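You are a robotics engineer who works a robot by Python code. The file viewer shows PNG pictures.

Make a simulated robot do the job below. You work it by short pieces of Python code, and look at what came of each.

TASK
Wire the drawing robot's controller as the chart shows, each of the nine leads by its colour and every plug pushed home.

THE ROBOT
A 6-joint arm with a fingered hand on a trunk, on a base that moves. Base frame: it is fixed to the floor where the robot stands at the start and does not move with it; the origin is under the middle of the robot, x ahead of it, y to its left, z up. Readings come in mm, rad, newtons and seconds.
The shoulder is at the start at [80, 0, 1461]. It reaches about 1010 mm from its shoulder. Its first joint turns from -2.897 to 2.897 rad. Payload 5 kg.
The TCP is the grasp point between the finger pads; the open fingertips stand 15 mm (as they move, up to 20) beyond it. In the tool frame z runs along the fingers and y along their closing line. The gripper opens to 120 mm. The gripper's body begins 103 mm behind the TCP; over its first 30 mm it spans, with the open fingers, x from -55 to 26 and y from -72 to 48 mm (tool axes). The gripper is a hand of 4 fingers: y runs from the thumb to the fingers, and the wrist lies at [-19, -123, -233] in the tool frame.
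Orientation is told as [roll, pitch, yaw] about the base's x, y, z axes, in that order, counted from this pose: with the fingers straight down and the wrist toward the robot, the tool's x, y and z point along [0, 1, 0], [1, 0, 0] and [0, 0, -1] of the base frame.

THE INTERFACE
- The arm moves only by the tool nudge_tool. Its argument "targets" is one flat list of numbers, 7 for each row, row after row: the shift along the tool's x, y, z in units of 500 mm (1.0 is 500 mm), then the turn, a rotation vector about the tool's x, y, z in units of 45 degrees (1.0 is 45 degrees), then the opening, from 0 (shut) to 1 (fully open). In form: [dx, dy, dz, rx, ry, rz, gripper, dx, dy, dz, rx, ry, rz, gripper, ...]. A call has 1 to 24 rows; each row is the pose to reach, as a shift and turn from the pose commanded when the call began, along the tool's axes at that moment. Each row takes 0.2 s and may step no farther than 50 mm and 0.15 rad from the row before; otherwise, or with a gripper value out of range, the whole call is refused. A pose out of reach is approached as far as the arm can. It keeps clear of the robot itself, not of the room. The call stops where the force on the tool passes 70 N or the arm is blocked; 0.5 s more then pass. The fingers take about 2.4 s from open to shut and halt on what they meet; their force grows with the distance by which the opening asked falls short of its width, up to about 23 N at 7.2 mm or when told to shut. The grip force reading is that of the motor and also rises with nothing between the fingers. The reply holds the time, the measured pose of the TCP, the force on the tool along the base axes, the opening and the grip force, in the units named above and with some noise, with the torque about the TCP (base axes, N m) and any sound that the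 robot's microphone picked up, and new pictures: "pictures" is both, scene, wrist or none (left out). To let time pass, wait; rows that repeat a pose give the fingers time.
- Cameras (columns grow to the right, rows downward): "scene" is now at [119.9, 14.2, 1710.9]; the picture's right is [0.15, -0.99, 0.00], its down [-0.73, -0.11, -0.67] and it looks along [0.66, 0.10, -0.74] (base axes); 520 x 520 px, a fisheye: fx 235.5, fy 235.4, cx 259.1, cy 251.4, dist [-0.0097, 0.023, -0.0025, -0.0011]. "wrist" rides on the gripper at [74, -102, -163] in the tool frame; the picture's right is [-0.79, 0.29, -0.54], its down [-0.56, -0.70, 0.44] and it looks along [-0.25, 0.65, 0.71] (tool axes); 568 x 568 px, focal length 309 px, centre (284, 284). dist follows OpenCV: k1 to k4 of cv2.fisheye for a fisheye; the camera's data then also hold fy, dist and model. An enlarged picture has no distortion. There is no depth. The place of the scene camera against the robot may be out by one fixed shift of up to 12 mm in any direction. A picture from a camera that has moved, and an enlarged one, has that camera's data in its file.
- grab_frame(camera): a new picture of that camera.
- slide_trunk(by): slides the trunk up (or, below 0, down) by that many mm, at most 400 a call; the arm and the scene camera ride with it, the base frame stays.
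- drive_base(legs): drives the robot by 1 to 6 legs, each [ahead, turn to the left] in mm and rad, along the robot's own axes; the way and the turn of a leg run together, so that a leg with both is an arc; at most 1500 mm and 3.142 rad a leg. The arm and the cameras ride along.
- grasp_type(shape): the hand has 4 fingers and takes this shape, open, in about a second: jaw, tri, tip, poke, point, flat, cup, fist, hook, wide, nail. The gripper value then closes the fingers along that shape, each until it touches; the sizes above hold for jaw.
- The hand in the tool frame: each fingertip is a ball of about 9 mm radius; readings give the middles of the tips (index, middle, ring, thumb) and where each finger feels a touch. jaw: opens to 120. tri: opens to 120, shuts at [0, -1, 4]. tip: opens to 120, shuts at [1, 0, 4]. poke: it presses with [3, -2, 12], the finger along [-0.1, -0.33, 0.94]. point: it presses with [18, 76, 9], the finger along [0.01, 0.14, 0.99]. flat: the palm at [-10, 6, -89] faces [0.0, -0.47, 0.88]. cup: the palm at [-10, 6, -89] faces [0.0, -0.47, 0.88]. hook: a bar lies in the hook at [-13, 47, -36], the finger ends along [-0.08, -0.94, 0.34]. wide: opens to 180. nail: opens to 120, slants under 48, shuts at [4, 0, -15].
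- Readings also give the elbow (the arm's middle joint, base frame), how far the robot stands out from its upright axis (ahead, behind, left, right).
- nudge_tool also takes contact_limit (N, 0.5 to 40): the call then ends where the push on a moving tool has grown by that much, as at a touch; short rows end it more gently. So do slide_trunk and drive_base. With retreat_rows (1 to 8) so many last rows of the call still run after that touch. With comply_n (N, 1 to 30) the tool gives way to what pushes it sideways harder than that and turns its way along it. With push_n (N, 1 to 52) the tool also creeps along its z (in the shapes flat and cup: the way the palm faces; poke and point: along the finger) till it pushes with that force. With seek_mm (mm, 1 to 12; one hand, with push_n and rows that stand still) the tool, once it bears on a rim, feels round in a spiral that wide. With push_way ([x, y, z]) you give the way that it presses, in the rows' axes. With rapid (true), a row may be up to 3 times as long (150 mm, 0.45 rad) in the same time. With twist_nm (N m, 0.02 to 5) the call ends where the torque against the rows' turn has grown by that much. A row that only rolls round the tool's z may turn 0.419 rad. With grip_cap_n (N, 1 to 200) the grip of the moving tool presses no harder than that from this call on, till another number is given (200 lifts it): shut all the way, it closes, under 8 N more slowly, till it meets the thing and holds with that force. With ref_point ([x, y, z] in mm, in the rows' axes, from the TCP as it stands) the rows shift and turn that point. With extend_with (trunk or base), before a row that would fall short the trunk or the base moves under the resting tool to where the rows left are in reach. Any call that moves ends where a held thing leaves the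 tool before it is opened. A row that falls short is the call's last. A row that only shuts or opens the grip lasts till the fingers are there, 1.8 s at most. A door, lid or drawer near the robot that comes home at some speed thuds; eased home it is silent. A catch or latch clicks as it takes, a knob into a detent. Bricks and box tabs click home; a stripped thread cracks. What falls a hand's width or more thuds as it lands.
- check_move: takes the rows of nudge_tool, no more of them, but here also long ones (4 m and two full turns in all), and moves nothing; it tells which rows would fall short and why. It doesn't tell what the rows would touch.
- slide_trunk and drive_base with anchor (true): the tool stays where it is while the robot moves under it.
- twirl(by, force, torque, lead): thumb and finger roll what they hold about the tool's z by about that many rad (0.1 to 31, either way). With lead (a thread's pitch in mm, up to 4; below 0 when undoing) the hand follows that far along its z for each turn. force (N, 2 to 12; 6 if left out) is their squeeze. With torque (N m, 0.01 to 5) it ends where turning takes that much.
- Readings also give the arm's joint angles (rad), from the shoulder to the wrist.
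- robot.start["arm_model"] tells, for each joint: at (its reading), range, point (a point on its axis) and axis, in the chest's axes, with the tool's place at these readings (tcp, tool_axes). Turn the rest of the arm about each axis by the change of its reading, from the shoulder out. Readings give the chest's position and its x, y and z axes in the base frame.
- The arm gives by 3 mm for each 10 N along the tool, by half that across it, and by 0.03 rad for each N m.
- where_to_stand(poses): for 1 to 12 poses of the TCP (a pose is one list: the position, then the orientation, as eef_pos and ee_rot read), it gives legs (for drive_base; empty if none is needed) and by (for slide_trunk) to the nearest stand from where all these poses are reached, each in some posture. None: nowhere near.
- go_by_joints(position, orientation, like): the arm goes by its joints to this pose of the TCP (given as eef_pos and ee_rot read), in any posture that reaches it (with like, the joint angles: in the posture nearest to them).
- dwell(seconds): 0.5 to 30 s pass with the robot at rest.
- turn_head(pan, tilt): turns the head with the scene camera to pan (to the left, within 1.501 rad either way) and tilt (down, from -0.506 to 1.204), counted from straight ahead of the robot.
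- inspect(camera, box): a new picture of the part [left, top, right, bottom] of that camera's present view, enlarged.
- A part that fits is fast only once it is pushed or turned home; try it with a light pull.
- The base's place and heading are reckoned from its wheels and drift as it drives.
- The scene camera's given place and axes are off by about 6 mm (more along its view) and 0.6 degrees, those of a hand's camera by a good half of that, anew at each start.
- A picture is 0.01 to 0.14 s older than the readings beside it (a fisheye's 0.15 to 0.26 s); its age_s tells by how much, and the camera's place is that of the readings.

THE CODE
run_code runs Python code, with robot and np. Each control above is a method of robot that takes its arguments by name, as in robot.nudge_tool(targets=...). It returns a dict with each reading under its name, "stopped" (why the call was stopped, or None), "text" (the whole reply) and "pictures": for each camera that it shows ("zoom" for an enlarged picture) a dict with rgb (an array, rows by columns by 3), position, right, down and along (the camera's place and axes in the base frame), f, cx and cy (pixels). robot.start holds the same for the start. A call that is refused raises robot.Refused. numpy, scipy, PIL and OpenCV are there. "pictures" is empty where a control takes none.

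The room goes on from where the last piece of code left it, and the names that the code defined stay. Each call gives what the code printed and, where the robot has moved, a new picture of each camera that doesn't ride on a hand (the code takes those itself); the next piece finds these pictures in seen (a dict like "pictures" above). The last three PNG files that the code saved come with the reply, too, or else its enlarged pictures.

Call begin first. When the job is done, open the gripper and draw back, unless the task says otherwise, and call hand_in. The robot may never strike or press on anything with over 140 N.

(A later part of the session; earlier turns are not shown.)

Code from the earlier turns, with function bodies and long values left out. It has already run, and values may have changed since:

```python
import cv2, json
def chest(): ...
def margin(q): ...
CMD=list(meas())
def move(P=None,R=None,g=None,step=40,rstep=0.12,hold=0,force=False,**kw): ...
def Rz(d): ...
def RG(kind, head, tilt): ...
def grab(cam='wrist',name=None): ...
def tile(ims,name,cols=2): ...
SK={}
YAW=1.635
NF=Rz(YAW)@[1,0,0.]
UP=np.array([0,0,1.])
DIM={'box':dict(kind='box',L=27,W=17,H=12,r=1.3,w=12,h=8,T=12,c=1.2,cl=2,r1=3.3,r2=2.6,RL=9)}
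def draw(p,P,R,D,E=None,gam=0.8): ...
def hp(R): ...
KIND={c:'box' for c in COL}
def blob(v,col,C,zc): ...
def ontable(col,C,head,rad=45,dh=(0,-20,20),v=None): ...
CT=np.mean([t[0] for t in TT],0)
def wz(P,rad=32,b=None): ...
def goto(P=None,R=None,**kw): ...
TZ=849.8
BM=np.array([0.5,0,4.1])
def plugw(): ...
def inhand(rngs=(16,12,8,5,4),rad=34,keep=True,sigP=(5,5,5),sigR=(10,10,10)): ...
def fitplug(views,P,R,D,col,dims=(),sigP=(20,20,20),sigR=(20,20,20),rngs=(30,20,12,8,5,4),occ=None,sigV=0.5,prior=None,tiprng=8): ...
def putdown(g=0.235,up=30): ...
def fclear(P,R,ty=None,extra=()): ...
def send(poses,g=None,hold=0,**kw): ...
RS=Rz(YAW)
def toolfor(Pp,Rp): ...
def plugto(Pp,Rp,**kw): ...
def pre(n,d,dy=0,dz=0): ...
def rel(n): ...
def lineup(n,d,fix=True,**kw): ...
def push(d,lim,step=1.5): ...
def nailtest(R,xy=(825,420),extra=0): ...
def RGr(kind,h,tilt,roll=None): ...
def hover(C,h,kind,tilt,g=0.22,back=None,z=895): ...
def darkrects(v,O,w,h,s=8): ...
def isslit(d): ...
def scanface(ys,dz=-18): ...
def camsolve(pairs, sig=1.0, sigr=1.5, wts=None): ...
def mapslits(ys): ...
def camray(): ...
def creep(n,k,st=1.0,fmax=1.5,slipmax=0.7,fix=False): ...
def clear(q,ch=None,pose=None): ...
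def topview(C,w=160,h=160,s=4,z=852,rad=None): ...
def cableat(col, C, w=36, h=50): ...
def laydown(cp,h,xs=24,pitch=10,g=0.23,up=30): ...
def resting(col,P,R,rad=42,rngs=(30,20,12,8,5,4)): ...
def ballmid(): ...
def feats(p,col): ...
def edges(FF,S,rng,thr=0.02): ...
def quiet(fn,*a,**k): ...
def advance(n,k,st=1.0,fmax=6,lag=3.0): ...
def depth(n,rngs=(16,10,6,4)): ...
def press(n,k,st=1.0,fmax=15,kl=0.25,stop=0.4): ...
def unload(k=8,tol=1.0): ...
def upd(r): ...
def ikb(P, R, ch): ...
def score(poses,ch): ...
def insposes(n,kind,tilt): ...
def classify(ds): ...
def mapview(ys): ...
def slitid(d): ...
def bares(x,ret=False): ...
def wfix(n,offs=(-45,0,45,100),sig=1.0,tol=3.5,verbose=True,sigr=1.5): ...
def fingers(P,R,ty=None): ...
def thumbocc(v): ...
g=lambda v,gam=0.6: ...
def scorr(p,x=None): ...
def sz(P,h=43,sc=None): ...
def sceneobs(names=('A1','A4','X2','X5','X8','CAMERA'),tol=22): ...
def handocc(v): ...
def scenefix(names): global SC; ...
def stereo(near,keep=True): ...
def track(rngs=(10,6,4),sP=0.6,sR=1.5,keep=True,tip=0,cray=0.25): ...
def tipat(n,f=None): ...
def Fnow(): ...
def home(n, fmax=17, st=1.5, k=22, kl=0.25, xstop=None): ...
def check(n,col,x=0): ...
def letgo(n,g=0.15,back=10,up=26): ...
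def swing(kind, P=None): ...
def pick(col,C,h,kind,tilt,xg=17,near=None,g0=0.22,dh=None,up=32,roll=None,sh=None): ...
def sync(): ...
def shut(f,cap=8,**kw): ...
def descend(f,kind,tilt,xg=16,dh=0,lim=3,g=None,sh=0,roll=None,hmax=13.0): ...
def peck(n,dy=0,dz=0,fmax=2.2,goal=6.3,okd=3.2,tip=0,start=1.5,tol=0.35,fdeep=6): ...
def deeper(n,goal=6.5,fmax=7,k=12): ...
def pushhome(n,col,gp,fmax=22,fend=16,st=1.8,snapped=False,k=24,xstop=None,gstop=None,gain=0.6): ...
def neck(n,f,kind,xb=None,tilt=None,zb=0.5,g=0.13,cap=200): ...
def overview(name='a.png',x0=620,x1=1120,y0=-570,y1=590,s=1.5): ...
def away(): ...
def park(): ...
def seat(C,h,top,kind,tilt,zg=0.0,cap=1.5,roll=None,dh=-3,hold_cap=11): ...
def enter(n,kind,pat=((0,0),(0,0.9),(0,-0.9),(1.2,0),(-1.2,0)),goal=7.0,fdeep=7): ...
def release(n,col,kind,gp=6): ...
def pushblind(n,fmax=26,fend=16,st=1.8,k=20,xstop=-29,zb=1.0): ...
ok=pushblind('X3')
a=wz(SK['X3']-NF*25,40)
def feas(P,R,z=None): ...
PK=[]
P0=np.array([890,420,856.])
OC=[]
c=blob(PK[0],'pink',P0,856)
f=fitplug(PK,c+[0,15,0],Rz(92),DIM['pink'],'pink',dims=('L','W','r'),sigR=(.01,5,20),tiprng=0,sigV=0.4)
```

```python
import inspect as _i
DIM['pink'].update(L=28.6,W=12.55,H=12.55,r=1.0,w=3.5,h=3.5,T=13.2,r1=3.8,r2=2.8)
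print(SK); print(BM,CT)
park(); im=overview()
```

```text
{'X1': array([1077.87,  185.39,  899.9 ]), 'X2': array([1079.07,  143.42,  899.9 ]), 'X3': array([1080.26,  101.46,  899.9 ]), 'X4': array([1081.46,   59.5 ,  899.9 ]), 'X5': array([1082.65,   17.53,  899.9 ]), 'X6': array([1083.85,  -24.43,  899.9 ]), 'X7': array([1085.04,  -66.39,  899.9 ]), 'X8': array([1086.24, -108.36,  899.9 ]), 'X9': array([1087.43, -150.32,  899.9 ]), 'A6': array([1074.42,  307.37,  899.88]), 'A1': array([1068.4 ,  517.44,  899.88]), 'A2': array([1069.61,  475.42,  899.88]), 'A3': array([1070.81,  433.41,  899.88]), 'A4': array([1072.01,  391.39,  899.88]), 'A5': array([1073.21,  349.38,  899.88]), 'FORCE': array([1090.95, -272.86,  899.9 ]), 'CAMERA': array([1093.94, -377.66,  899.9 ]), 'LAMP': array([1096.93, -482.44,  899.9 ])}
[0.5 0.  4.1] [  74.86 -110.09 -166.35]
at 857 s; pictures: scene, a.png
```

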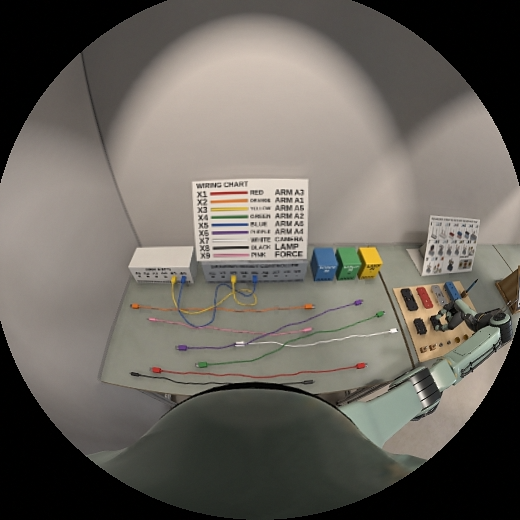

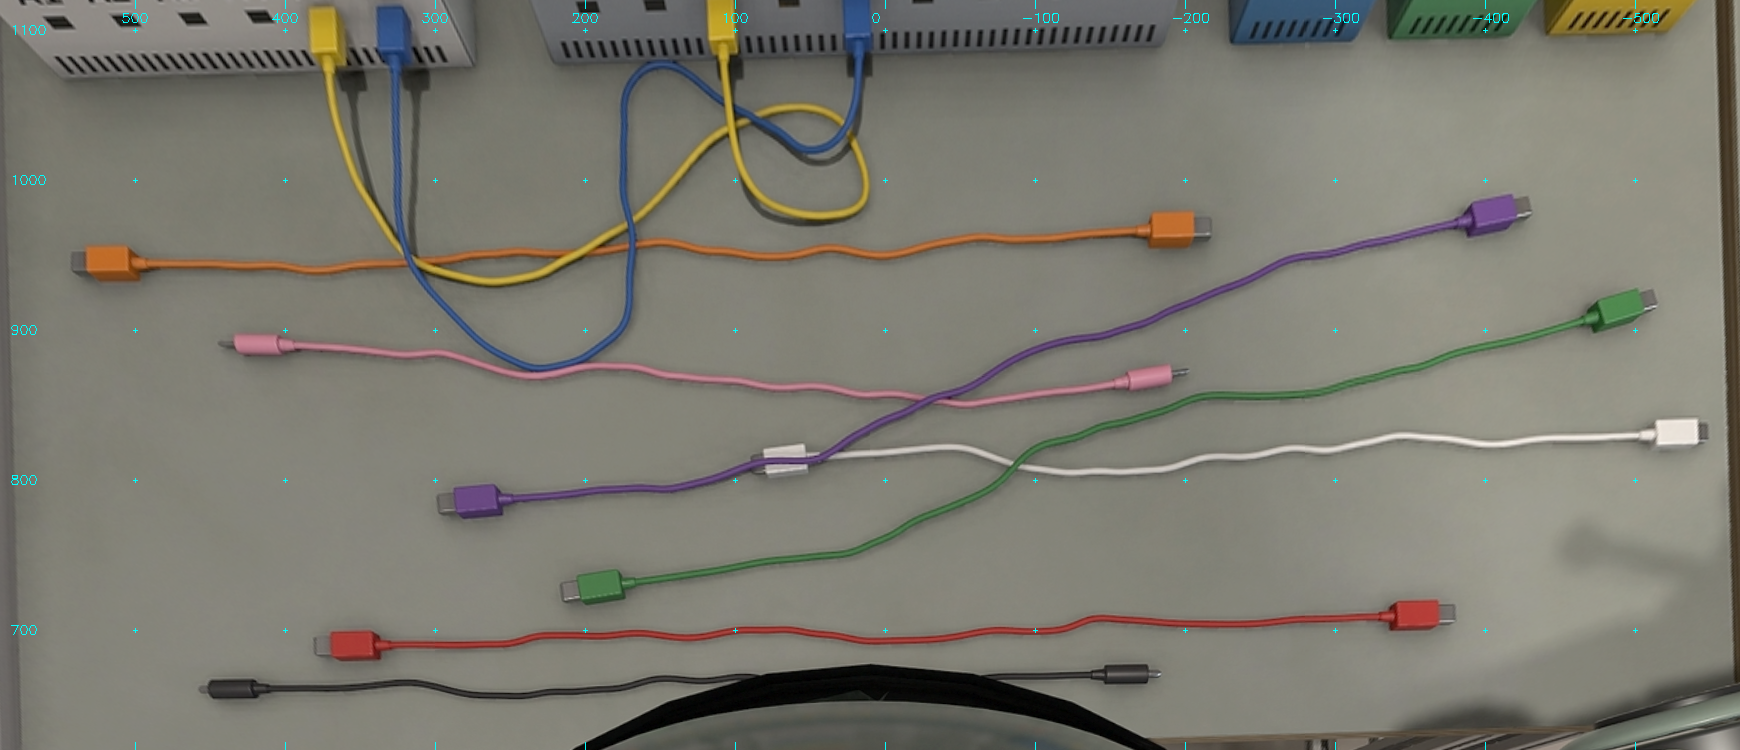

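```python
print(chest()[0])
C=np.array([941,512,TZ+11.])
for z in(1375,1330,1290):
  for h in(92,85,78,70):
    for tilt in(20,30,38):
        R=RGr('B',h,tilt,1.5); print(z,h,tilt,feas(C-R@BM,R,z),fclear(C-R@BM,R))
for n in('A1','A2','A3'):
  for z in(1375,1330,1290):
    R=RGr('B',YAW-3,38,3); print(n,z,feas(SK[n]-NF*45-R@BM,R,z))
```

```text
[ 379.7   -0.5 1373.9]
1375 92 20 None {'box': (np.float64(9.5), 'cam'), 'wall': 46}
1375 92 30 None {'box': (np.float64(-7.7), 'cam'), 'wall': 56}
1375 92 38 None {'box': (np.float64(-7.9), 'cam'), 'wall': 65}
1375 85 20 None {'box': (np.float64(19.1), 'cam'), 'wall': 42}
1375 85 30 None {'box': (np.float64(10.9), 'cam'), 'wall': 53}
1375 85 38 None {'box': (np.float64(12.8), 'cam'), 'wall': 61}
1375 78 20 None {'box': (np.float64(33.3), 'cam'), 'wall': 39}
1375 78 30 None {'box': (np.float64(31.2), 'cam'), 'wall': 49}
1375 78 38 None {'box': (np.float64(34.8), 'cam'), 'wall': 57}
1375 70 20 None {'box': (np.float64(52.9), 'cam'), 'wall': 35}
1375 70 30 ([-0.58, 0.93, 0.49, 0.83, -1.52, -2.47], 0.45, (10, 'table', 'tt')) {'box': (np.float64(55.8), 'cam'), 'wall': 45}
1375 70 38 ([-0.55, 0.8, 0.69, 0.91, -1.52, -2.52], 0.48, (10, 'table', 'tt')) {'box': (np.float64(61.3), 'cam'), 'wall': 53}
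1330 92 20 None {'box': (np.float64(9.5), 'cam'), 'wall': 46}
1330 92 30 None {'box': (np.float64(-7.7), 'cam'), 'wall': 56}
1330 92 38 None {'box': (np.float64(-7.9), 'cam'), 'wall': 65}
1330 85 20 None {'box': (np.float64(19.1), 'cam'), 'wall': 42}
1330 85 30 None {'box': (np.float64(10.9), 'cam'), 'wall': 53}
1330 85 38 None {'box': (np.float64(12.8), 'cam'), 'wall': 61}
1330 78 20 None {'box': (np.float64(33.3), 'cam'), 'wall': 39}
1330 78 30 ([-0.58, 1.04, 0.39, 0.81, -1.63, -2.56], 0.35, (10, 'table', 'tt')) {'box': (np.float64(31.2), 'cam'), 'wall': 49}
1330 78 38 ([-0.55, 0.9, 0.63, 0.9, -1.65, -2.58], 0.35, (10, 'table', 'tt')) {'box': (np.float64(34.8), 'cam'), 'wall': 57}
1330 70 20 None {'box': (np.float64(52.9), 'cam'), 'wall': 35}
1330 70 30 ([-0.58, 0.88, 0.72, 0.83, -1.64, -2.34], 0.37, (10, 'table', 'tt')) {'box': (np.float64(55.8), 'cam'), 'wall': 45}
1330 70 38 ([-0.55, 0.78, 0.87, 0.91, -1.61, -2.4], 0.39, (10, 'table', 'tt')) {'box': (np.float64(61.3), 'cam'), 'wall': 53}
1290 92 20 None {'box': (np.float64(9.5), 'cam'), 'wall': 46}
1290 92 30 None {'box': (np.float64(-7.7), 'cam'), 'wall': 56}
1290 92 38 None {'box': (np.float64(-7.9), 'cam'), 'wall': 65}
1290 85 20 None {'box': (np.float64(19.1), 'cam'), 'wall': 42}
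1290 85 30 None {'box': (np.float64(10.9), 'cam'), 'wall': 53}
1290 85 38 ([-0.55, 1.01, 0.53, 0.89, -1.75, -2.65], 0.26, (10, 'table', 'tt')) {'box': (np.float64(12.8), 'cam'), 'wall': 61}
1290 78 20 None {'box': (np.float64(33.3), 'cam'), 'wall': 39}
1290 78 30 ([-0.58, 0.99, 0.62, 0.82, -1.75, -2.43], 0.26, (10, 'table', 'tt')) {'box': (np.float64(31.2), 'cam'), 'wall': 49}
1290 78 38 ([-0.55, 0.89, 0.78, 0.92, -1.74, -2.47], 0.27, (10, 'table', 'tt')) {'box': (np.float64(34.8), 'cam'), 'wall': 57}
1290 70 20 ([-0.61, 1.04, 0.56, 0.74, -1.72, -2.22], 0.29, (10, 'table', 'tt')) {'box': (np.float64(52.9), 'cam'), 'wall': 35}
1290 70 30 ([-0.58, 0.88, 0.85, 0.84, -1.72, -2.25], 0.28, (10, 'table', 'tt')) {'box': (np.float64(55.8), 'cam'), 'wall': 45}
1290 70 38 ([-0.55, 0.79, 0.98, 0.92, -1.68, -2.31], 0.32, (10, 'table', 'tt')) {'box': (np.float64(61.3), 'cam'), 'wall': 53}
A1 1375 ([-0.73, 0.53, 1.29, 0.16, -0.91, -1.06], 1.1, (21, 'wall', 'im'))
A1 1330 ([-0.73, 0.56, 1.39, 0.15, -1.02, -1.04], 0.98, (21, 'wall', 'im'))
A1 1290 ([-0.73, 0.59, 1.45, 0.14, -1.12, -1.03], 0.89, (21, 'wall', 'im'))
A2 1375 ([-0.67, 0.46, 1.41, 0.21, -0.96, -1.12], 1.04, (33, 'box', 'rm'))
A2 1330 ([-0.67, 0.49, 1.5, 0.19, -1.08, -1.09], 0.93, (33, 'box', 'rm'))
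A2 1290 ([-0.67, 0.53, 1.56, 0.19, -1.18, -1.07], 0.83, (33, 'box', 'rm'))
A3 1375 ([-0.61, 0.4, 1.51, 0.26, -1.01, -1.18], 0.99, (33, 'box', 'rm'))
A3 1330 ([-0.61, 0.43, 1.59, 0.25, -1.13, -1.15], 0.88, (33, 'box', 'rm'))
A3 1290 ([-0.61, 0.47, 1.66, 0.24, -1.23, -1.12], 0.78, (25, 'table', 'L1'))
at 857 s; pictures: none, as the robot has not moved
```

```python
for C in([960,470],[975,480],[960,450]):
  C=np.array([*C,TZ+11.])
  for h in(20,30,40):
    R=RGr('A',h,22,0); f_=feas(C-R@BM,R); print(C,'A',h,f_ and f_[1:],fclear(C-R@BM,R))
  for h in(45,60,70):
    R=RGr('B',h,30,1.5); f_=feas(C-R@BM,R); print(C,'B',h,f_ and f_[1:],fclear(C-R@BM,R))
for h in(30,45,60,70,89):
    R=RGr('B',h,38,3); f_=feas(np.array([889,415,TZ+20])-R@BM,R); print('seat on pink',h,f_ and f_[1:])
```

```text
[960.  470.  860.8] A 20 (0.32, (-21, 'wall', 'L3')) {'box': (np.float64(92.2), 'it'), 'wall': -9}
[960.  470.  860.8] A 30 (0.37, (-3, 'wall', 'cam')) {'box': (np.float64(88.4), 'it'), 'wall': -2}
[960.  470.  860.8] A 40 (0.44, (7, 'wall', 'cam')) {'box': (np.float64(83.3), 'id'), 'wall': 8}
[960.  470.  860.8] B 45 (0.57, (10, 'table', 'tt')) {'box': (np.float64(81.0), 'td'), 'wall': 77}
[960.  470.  860.8] B 60 (0.45, (10, 'table', 'tt')) {'box': (np.float64(70.1), 'cam'), 'wall': 82}
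[960.  470.  860.8] B 70 (0.41, (10, 'table', 'tt')) {'box': (np.float64(38.0), 'cam'), 'wall': 87}
[975.  480.  860.8] A 20 (0.39, (-31, 'wall', 'L3')) {'box': (np.float64(76.9), 'it'), 'wall': -19}
[975.  480.  860.8] A 30 (0.42, (-13, 'wall', 'cam')) {'box': (np.float64(73.1), 'it'), 'wall': -12}
[975.  480.  860.8] A 40 (0.48, (-3, 'wall', 'cam')) {'box': (np.float64(68.1), 'id'), 'wall': -2}
[975.  480.  860.8] B 45 (0.6, (10, 'table', 'tt')) {'box': (np.float64(65.8), 'td'), 'wall': 67}
[975.  480.  860.8] B 60 (0.5, (10, 'table', 'tt')) {'box': (np.float64(54.9), 'cam'), 'wall': 72}
[975.  480.  860.8] B 70 None {'box': (np.float64(22.8), 'cam'), 'wall': 77}
[960.  450.  860.8] A 20 (0.28, (-1, 'wall', 'L3')) {'box': (np.float64(92.8), 'it'), 'wall': 11}
[960.  450.  860.8] A 30 (0.35, (10, 'table', 'it')) {'box': (np.float64(89.0), 'it'), 'wall': 18}
[960.  450.  860.8] A 40 (0.43, (10, 'table', 'it')) {'box': (np.float64(83.9), 'id'), 'wall': 28}
[960.  450.  860.8] B 45 (0.53, (10, 'table', 'tt')) {'box': (np.float64(81.6), 'td'), 'wall': 97}
[960.  450.  860.8] B 60 (0.4, (10, 'table', 'tt')) {'box': (np.float64(70.7), 'cam'), 'wall': 102}
[960.  450.  860.8] B 70 (0.35, (10, 'table', 'tt')) {'box': (np.float64(38.6), 'cam'), 'wall': 107}
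seat on pink 30 (0.71, (19, 'table', 'tt'))
seat on pink 45 (0.52, (19, 'table', 'tt'))
seat on pink 60 (0.34, (19, 'table', 'tt'))
seat on pink 70 (0.23, (19, 'table', 'tt'))
seat on pink 89 (0.06, (19, 'table', 'tt'))
at 857 s; pictures: none, as the robot has not moved
```

```python
move([860,-300,990],RG('A',80,10)); move([900,300,975],RG('A',90,15))
ims=pick('orange',(941,512),92,'A',15,near=None,up=10); tile(ims,'a.png',2)
```

```text
orange centre [941.44 511.94 857.02] hpr [90.9  0.1  0.5] fit 140 160 0.18 to face 127.1
STOPPED: stopped in row 6: the force on the tool changed by as much a
ball height 12.6 touch [None, None, None, [-6.6, -24.6, 14.0]] F [-0.6, 0.4, 1.1]
gap 15.8 gf 4.0 tips [1.5, 16.5, 4.2] [0.2, -14.9, 2.4] touch [[0.5, 9.9, 3.6], None, None, [-1.1, -7.5, 4.9]]
lifted 15.8 [[1.2, 10.3, 3.5], None, None, [0.0, -5.9, 2.9]]
in hand: hpr [87.7 -5.1  9.2] ball in plug [-19.2    1.06   3.8 ] change [-0.06  0.05  1.05  8.86  4.91 -3.62] fit 134 154 0.43
at 873 s; pictures: scene, a.png
```

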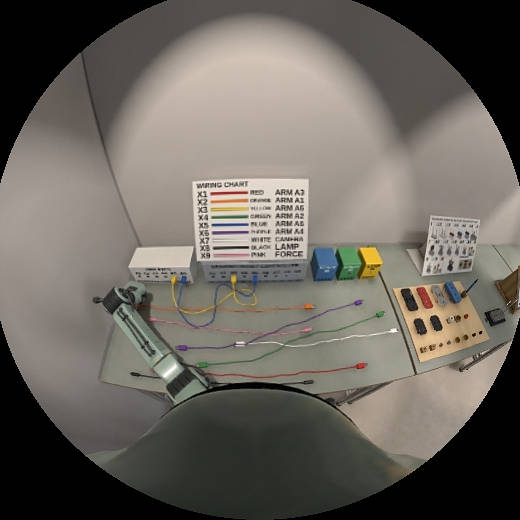

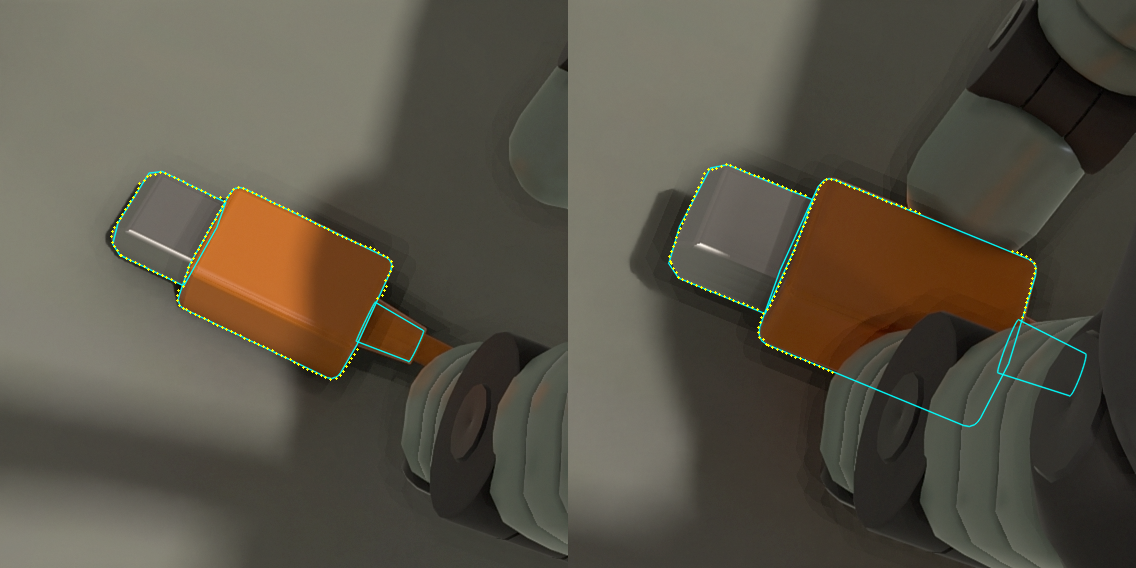

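```python
R=Rz(40); plugto(np.array([960,443,TZ+7.1+9])+R[:,0]*14,R,step=12,rstep=0.08,hold=2)
f=inhand(); P,R=putdown()
move([930,420,930],RG('A',70,15)); hover((960,443),70,'A',15); f2=ontable('orange',(960,443),55); tile([f['im'],f2['im'],grab()['rgb']],'a.png',3)
```

```text
in hand: hpr [41.1  1.2  5.6] ball in plug [-19.02   0.27   2.51] change [-0.13  1.14  1.38  5.59 -1.12  1.18] fit 120 132 0.35
STOPPED: stopped in row 3: the force on the tool changed by as much a
orange centre [961.54 445.93 857.1 ] hpr [45.9 -1.   0.8] fit 128 155 0.54 to face 108.9
at 884 s; pictures: scene, a.png
```

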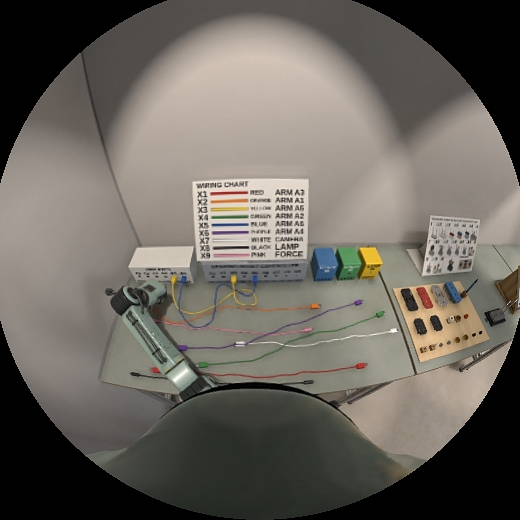

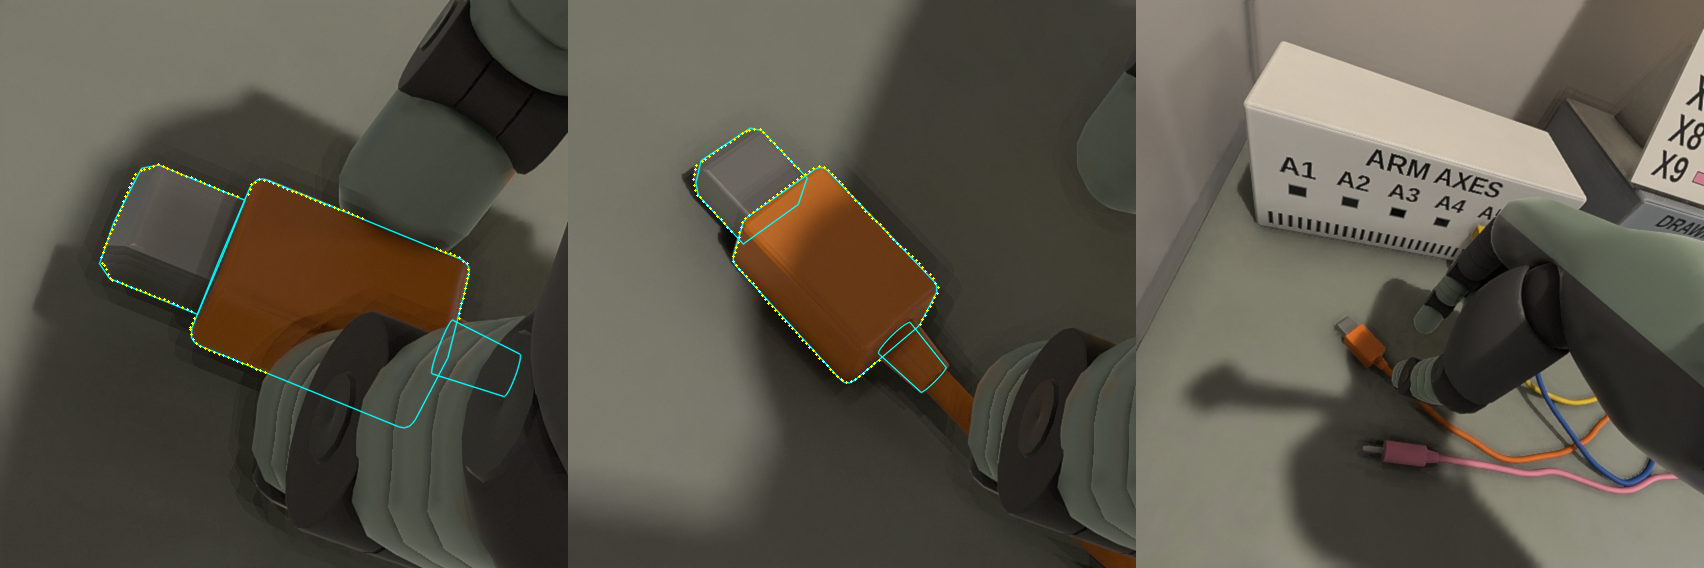

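```python
move([930,400,960],RG('A',90,10)); move([940,400,965],RG('B',-40,20)); move([945,430,950],RG('B',20,30))
ims=pick('orange',(961.5,445.9),46,'B',30,near=None,up=28); tile(ims+[grab()['rgb']],'a.png',3)
```

```text
orange centre [961.38 447.37 857.19] hpr [46.5  0.4 -0.3] fit 120 140 0.37 to face 109.0
STOPPED: stopped in row 5: the force on the tool changed by as much a
ball height 13.5 touch [None, None, None, [3.7, -27.6, 16.3]] F [0.7, 0.6, 1.5]
gap 11.1 gf 3.5 tips [1.6, 15.2, 5.6] [0.0, -16.9, 2.1] touch [[1.8, 10.7, 8.2], None, None, [0.9, -8.7, 2.5]]
lifted 11.1 [[0.8, 8.2, 6.7], None, None, [0.8, -9.3, 3.3]]
in hand: hpr [47.9 -0.4 -3. ] ball in plug [-16.31   0.12   5.31] change [-1.5  -0.19  0.85 -2.7   0.75  1.4 ] fit 68 70 0.23
at 898 s; pictures: scene, a.png
```

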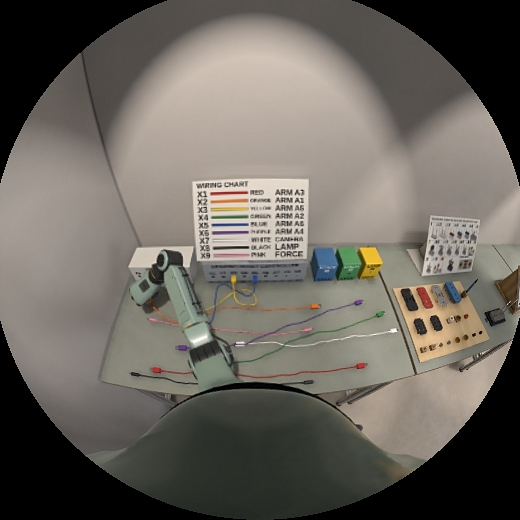

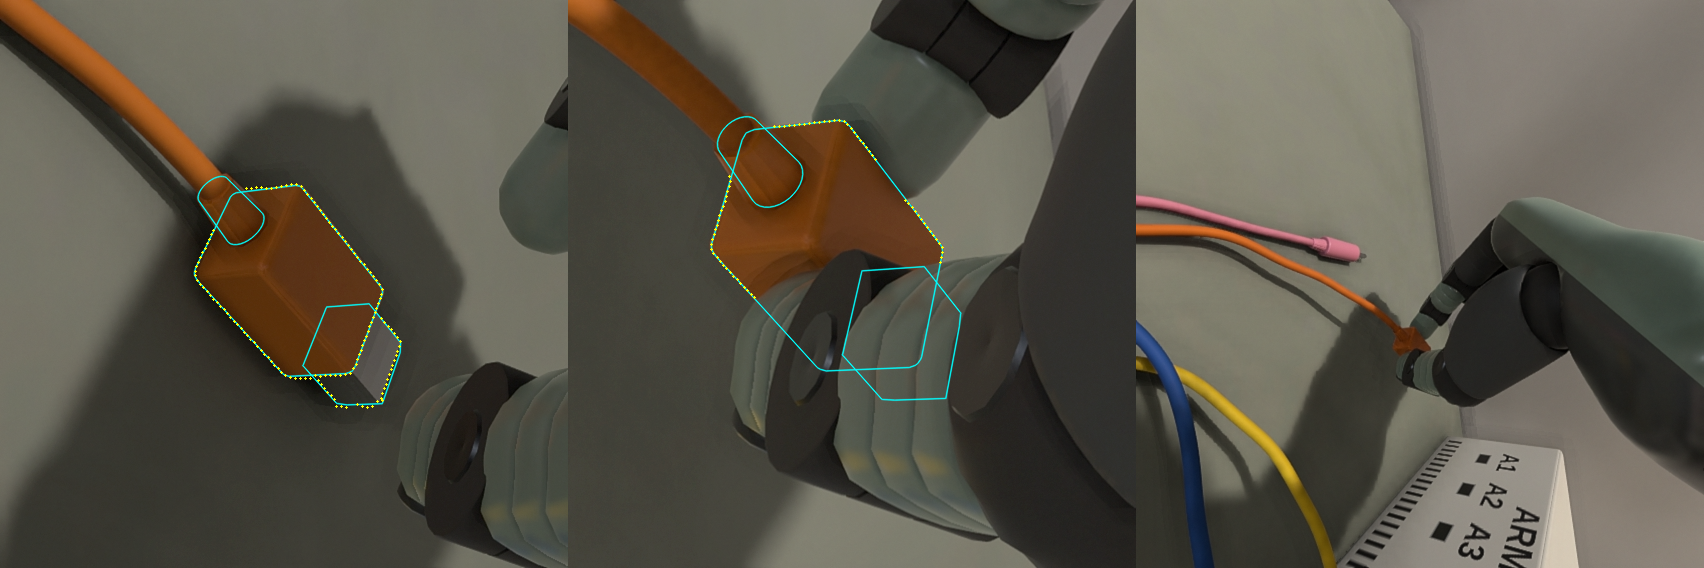

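```python
ims=seat((889,415),62,TZ+12.55,'B',38); tile(ims[:1]+[ims[1]['rgb'],ims[2]],'a.png',3)
```

```text
STOPPED: stopped in row 6: the force on the tool changed by as much a
rest 0.1 [0.3, 0.0, 1.7]
in hand: hpr [59.7 -1.8  0.7] ball in plug [-16.04   0.16   5.27] change [-0.44 -0.06 -0.03  0.6   1.76 -2.23] fit 65 69 0.29
slid 12.0 1.7 [-0.6, 0.3, 0.0]
tight 9.7 5.2 [-0.1, 0.0, -0.4]
in hand: hpr [60.4 -0.5 -4.4] ball in plug [-17.17  -0.43   0.27] change [ 1.22  1.3  -0.17 -4.35  0.55 -1.57] fit 56 64 0.33
9.7 5.0 [0.52 0.47 0.34 0.56 0.62 1.04]
at 909 s; pictures: scene, a.png
```

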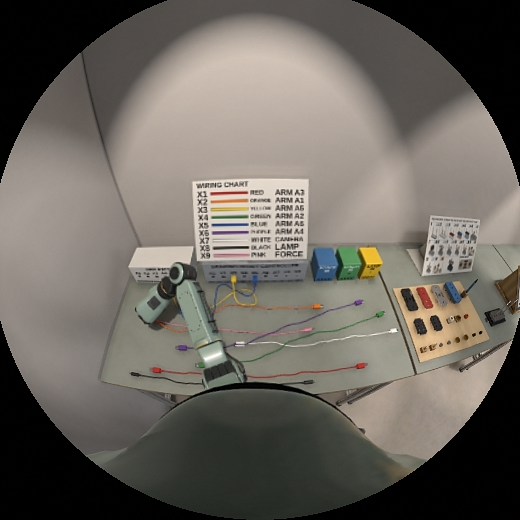

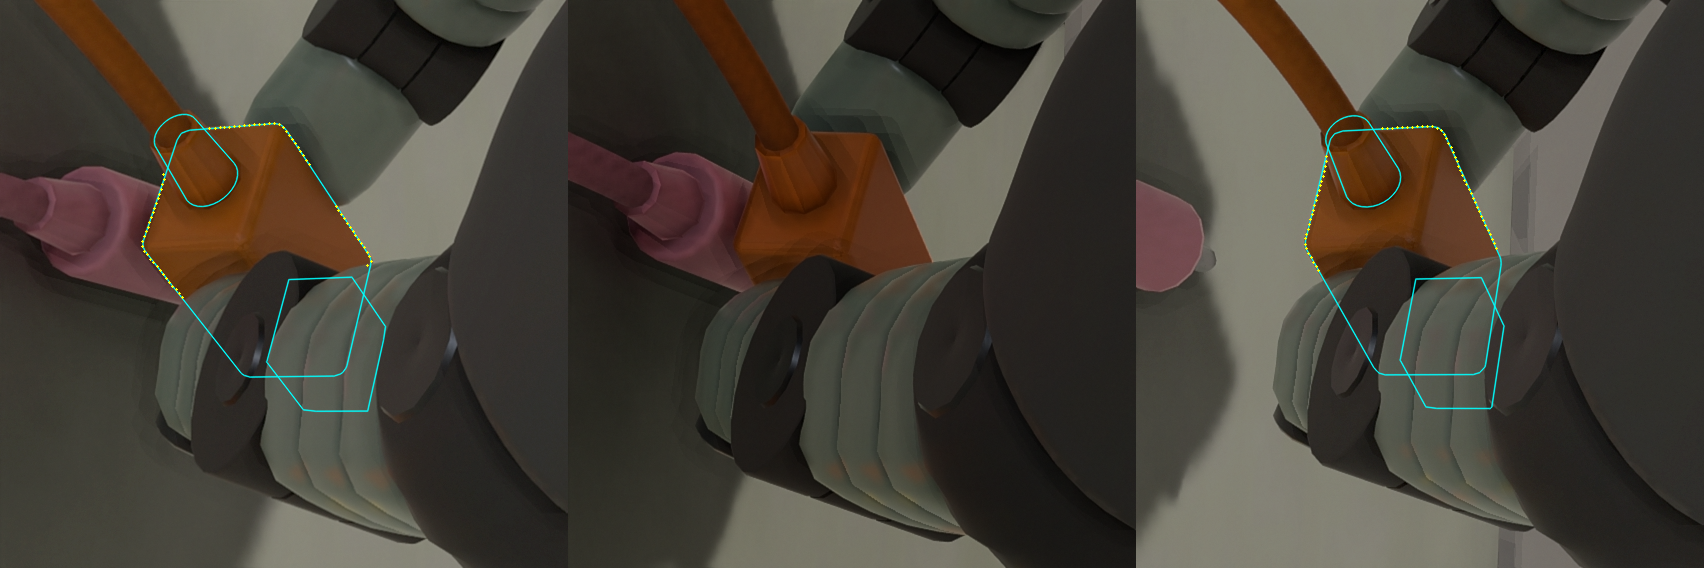

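```python
plugto([960,480,910],Rz(25),step=15,rstep=0.08); plugto(pre('A1',30),RS,step=15,rstep=0.08,hold=3)
sync(); wfix('A1'); f=inhand(); P,R=plugw(); s=sz(P,45,grab('scene')); tile([f['im'],grab()['rgb'],cv2.resize(np.asarray(s['rgb']),(568,568))],'a.png',3)
```

```text
fix [-1.59 -0.4  -0.36] [ 0.02  0.55 -0.1 ] 13 ['A2'] res 0.05 0.1
in hand: hpr [-0.3  5.2 -0.6] ball in plug [-17.4   -0.02  -0.05] change [ 0.21 -0.53  0.61 -0.95 -4.85 -1.99] fit 59 66 0.21
at 913 s; pictures: scene, a.png
```

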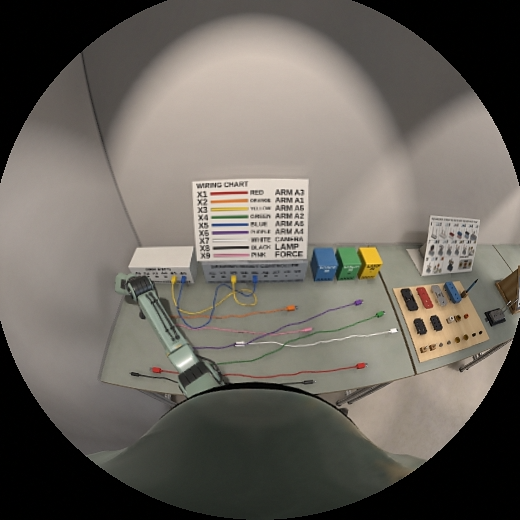

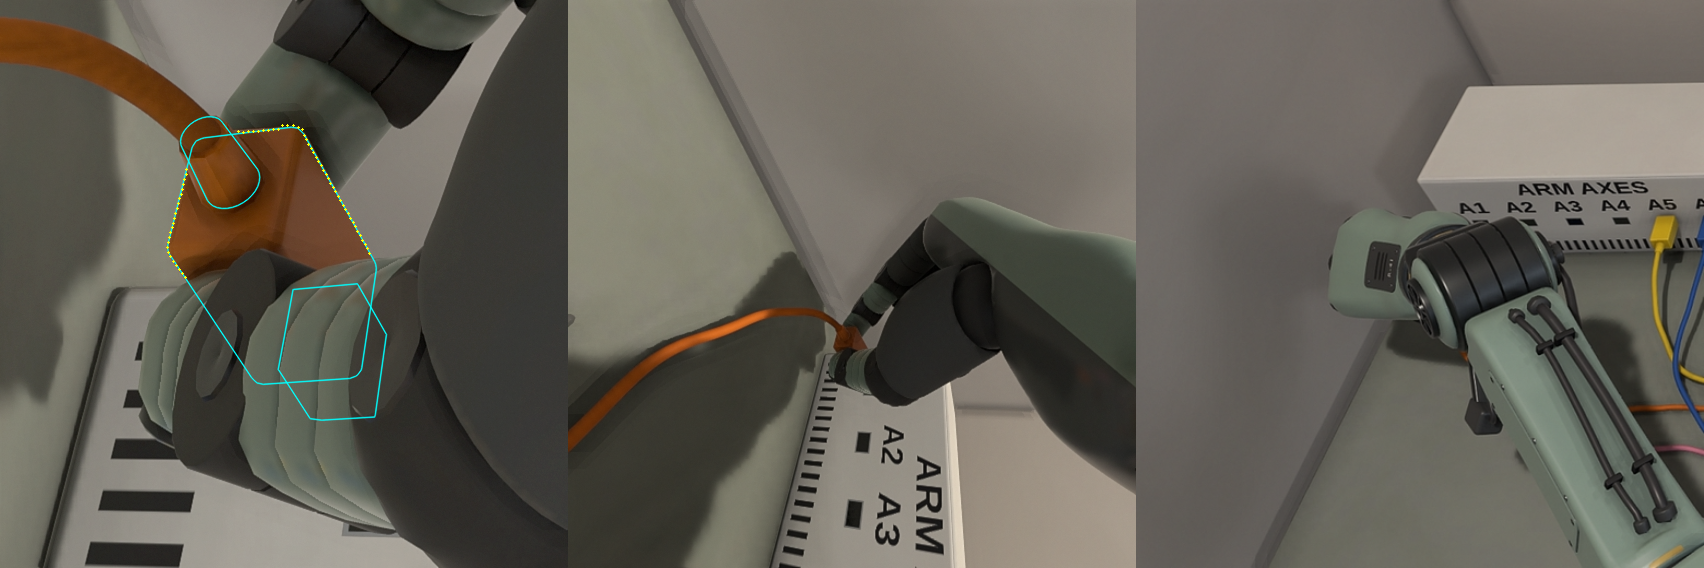

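```python
n='A1'; plugto(pre(n,12),RS,step=6,hold=3); sync(); wfix(n); f=inhand(rngs=(10,6,4,3),sigP=(3,3,3),sigR=(4,4,4)); print(fclear(*toolfor(pre(n,-7),RS)))
ok,f2=peck(n,0,0,okd=1.0,goal=7,fdeep=7.5,fmax=2.5); tile([f['im'],f2['im']],'a.png',2)
```

```text
fix [-1.17 -0.77  0.06] [-1.8  -0.27  0.12] 12 ['A2'] res 0.06 0.08
in hand: hpr [ 3.2 -1.3  0.7] ball in plug [-17.49  -0.31   0.07] change [ 0.07  0.4  -0.18  0.76  1.08  1.77] fit 62 65 0.15
{'box': (np.float64(7.1), 'rm'), 'wall': 27}
peck 0 0 start [-0.89  0.03  0.39] [-1.2  1.5  1.2]
   cmd 0.3 tip [ 0.37 -0.08  1.38] slip [ 0.1  0.1 -0.1  0.3 -0.9 -0.8] F [-0.21 -0.24 -0.11] 49
   cmd 0.4 tip [ 0.57 -0.11  1.36] slip [ 0.2  0.1 -0.1  0.3 -1.1 -1.1] F [ 0.13  0.11 -0.52] 52
   cmd 1.4 tip [1.44 0.05 1.27] slip [ 0.1  0.1 -0.1  0.1 -1.1 -0.9] F [-0.15 -0.25 -0.18] 50
   cmd 2.2 tip [ 2.19 -0.44  0.67] slip [-0.1 -0.2  0.1 -0.2  1.3  0.7] F [-0.39 -0.06 -0.69] 58
   cmd 2.8 tip [ 2.66 -0.34  0.49] slip [-0.2 -0.1 -0.   0.1  1.3  0.7] F [-1.59 -0.84 -0.43] 58
   cmd 3.6 tip [ 2.98  0.01 -0.02] slip [-0.6  0.5 -0.2 -1.8  2.1 -0.2] F [-1.54 -0.35 -0.16] 57
   cmd 4.5 tip [ 3.59  0.57 -0.75] slip [-0.9  0.3 -0.  -0.1  3.4  0.5] F [-2.57  0.14 -0.37] 52
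   cmd 5.3 tip [ 4.12  0.98 -0.94] slip [-1.2  0.5 -0.1 -0.2  3.5  1.1] F [-3.62  0.02 -0.33] 53
   cmd 5.7 tip [ 4.61  1.03 -0.94] slip [-1.2  0.6 -0.2 -0.2  2.8  1. ] F [-4.37  0.13 -0.34] 50
   cmd 7.8 tip [ 6.89  0.79 -0.77] slip [-0.9  0.6 -0.2 -0.4  1.7  0.6] F [-3.16  0.21 -0.15] 49
   cmd 8.3 tip [ 7.29  0.65 -0.7 ] slip [-1.   0.7 -0.1 -0.5  1.4  1.1] F [-4.23  0.67 -0.08] 50
at 928 s; pictures: scene, a.png
```

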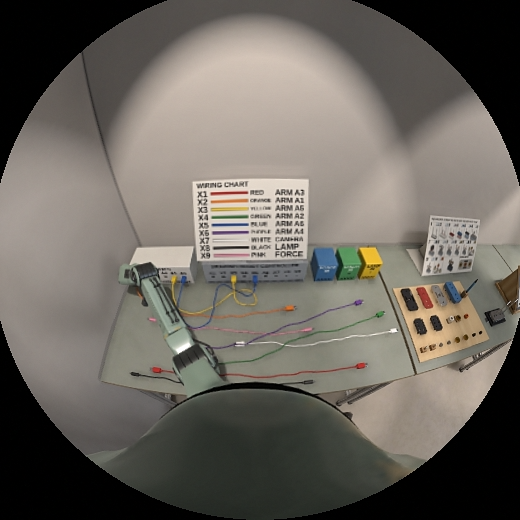

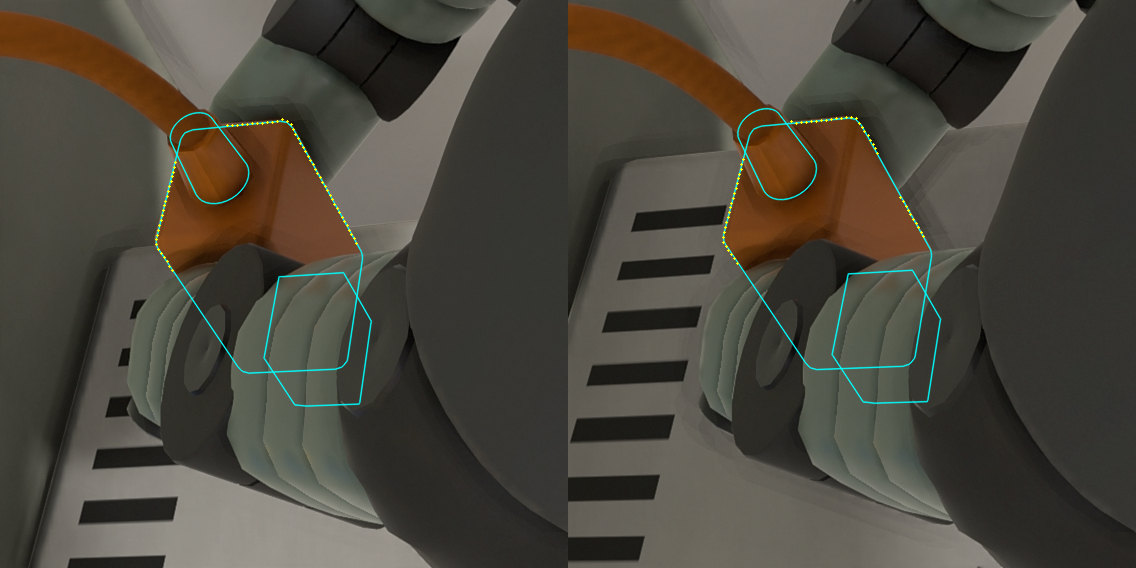

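```python
f=deeper(n,goal=8.5,fmax=6.5,k=3); f=release(n,'orange','B',4); tile([f['im'],f['v']['rgb']],'a.png',2)
```

```text
tip [ 7.58  0.77 -0.83] [-0.1 -1.   1. ] ball [-16.5  -1.    0.7] F [-4.86  0.11 -0.25] 51 [1, 0, 0, 1]
   tip [ 7.93  1.36 -1.23] [ 0.9 -1.1  1.8] ball [-16.3  -0.9   0.8] F [-5.9  -0.14 -0.34] 51 [1, 0, 0, 1]
   tip [ 7.85  1.12 -1.07] [ 1.7 -1.7  1.8] ball [-16.1  -0.7   0.7] F [-6.46  0.64 -0.37] 56 [1, 0, 0, 1]
unloaded [0.99, -0.1, -0.09]
CHECK A1 orange gap 4.8 [ 0.04 -0.52] [1.5 0.2 0.7] 109 128
at 938 s; pictures: scene, a.png
```

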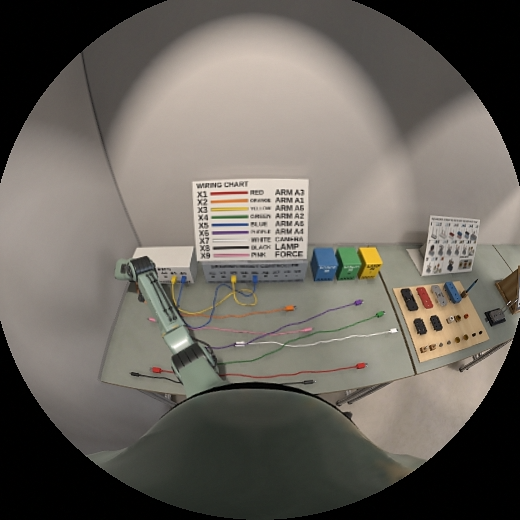

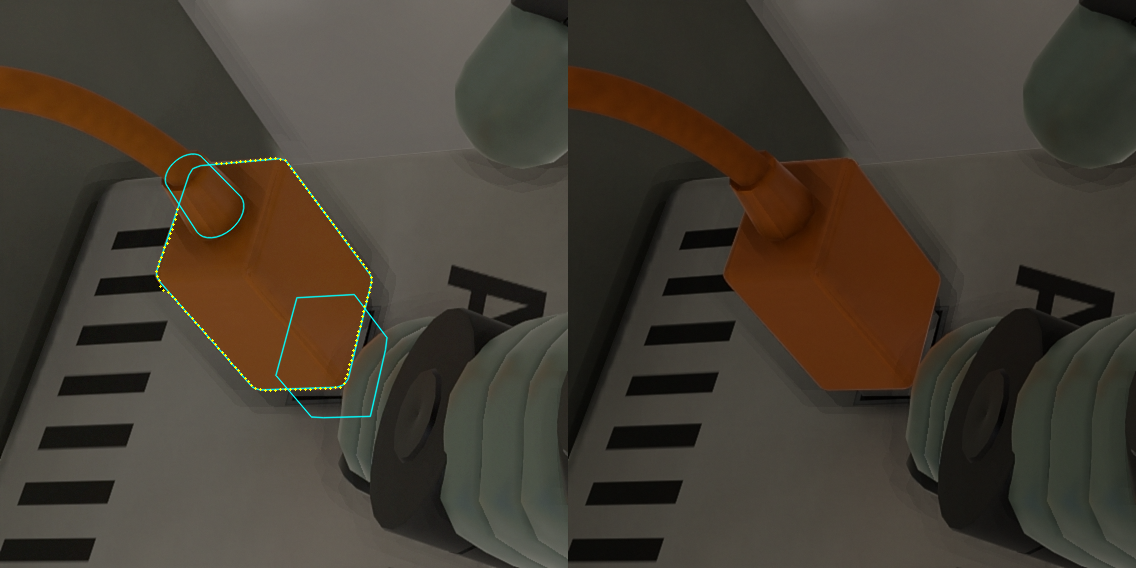

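```python
def finishB(n,col,f,xb=36.5,**kw):
    neck(n,f,'B',zb=1.2,xb=xb); s=pushblind(n,**kw); unload(); sync(); move(g=0.15,hold=4,force=True); move(CMD[0]+UP*20,step=5,force=True); move(CMD[0]+UP*18,hold=2,force=True); sync()
    f=check(n,col); print('snapped',s); return f
f=finishB(n,'orange',f); tile([f['im'],f['v']['rgb']],'a.png',2)
```

```text
neck [2.5, 7.6, 5.6] [0.2, -9.5, 3.9] [[1.8, 3.0, 6.0], None, None, [-0.3, -4.2, 6.1]] [-1.85 -0.68  0.19] 23.2
  tips [-41.6  -0.5   1.4] F [-1.85 -0.68  0.19] [2.5 7.6 5.6] [ 0.2 -9.5  3.9]
  tips [-41.4  -0.2   1. ] F [-4.05 -1.31  0.12] [2.5 7.6 5.6] [ 0.2 -9.5  3.9]
  tips [-41.1  -0.    0.5] F [-7.44 -0.9   0.49] [2.5 7.6 5.6] [ 0.2 -9.5  3.9]
  tips [-40.8   0.1   0.3] F [-10.01  -1.64   0.89] [2.5 7.6 5.6] [ 0.2 -9.5  3.9]
  tips [-40.    0.3   1.1] F [-11.57  -1.64   0.79] [2.5 7.6 5.6] [ 0.2 -9.5  3.9]
  tips [-39.2   0.6   1.4] F [-12.64  -1.51   0.3 ] [2.5 7.6 5.6] [ 0.2 -9.5  3.9]
  >> HEARD snap at 947.9
  tips [-35.5  -0.4   1.2] F [-10.59  -1.15   0.76] [2.5 7.6 5.6] [ 0.2 -9.5  3.9]
  tips [-35.4  -0.2   1.4] F [-12.39  -1.85   1.17] [2.5 7.6 5.6] [ 0.2 -9.5  3.9]
  tips [-35.   -0.    1.8] F [-16.91  -2.18   1.36] [2.5 7.6 5.6] [ 0.2 -9.5  3.9]
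unloaded [-0.51, 0.3, 0.34]
CHECK A1 orange gap -0.4 [0.17 0.03] [ 0.1  0.8 -0.5] 74 82
snapped True
at 957 s; pictures: scene, a.png
```

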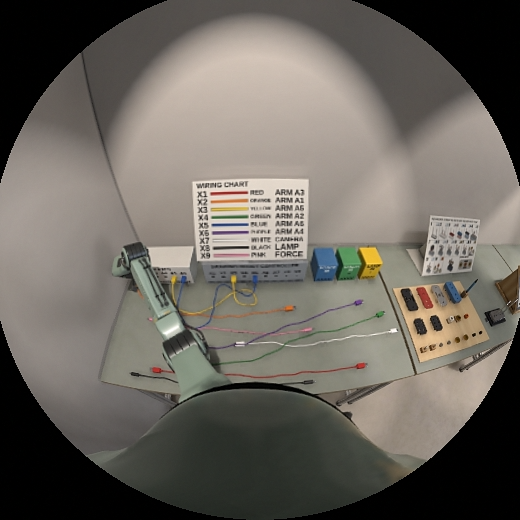

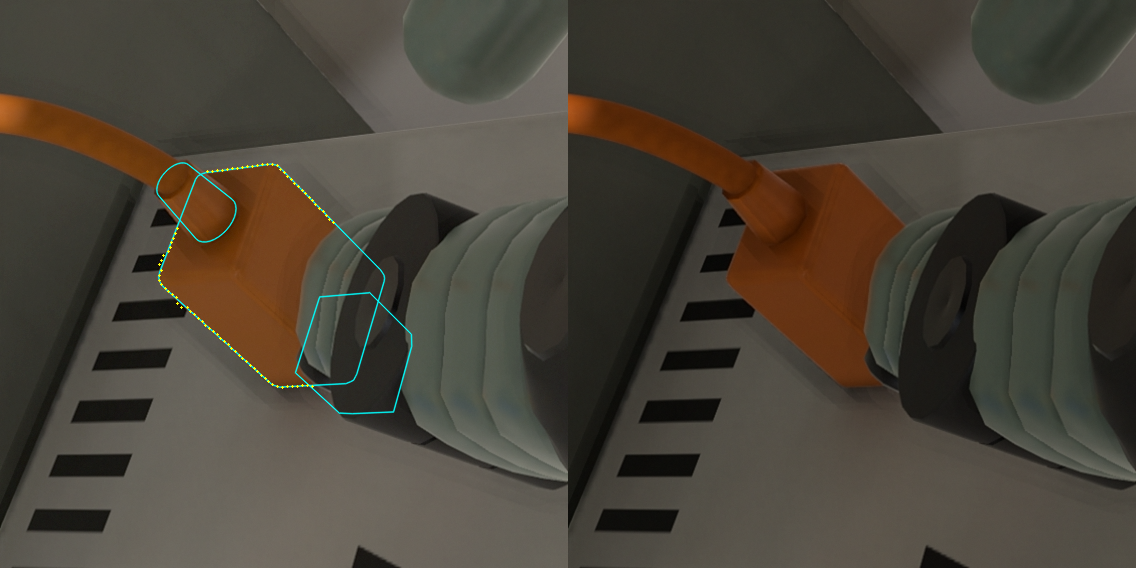

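```python
move(CMD[0]+[-30,-20,20],step=15); move([980,420,965],RG('B',-10,25)); park(); im=overview()
```

```text
at 968 s; pictures: scene, a.png
```

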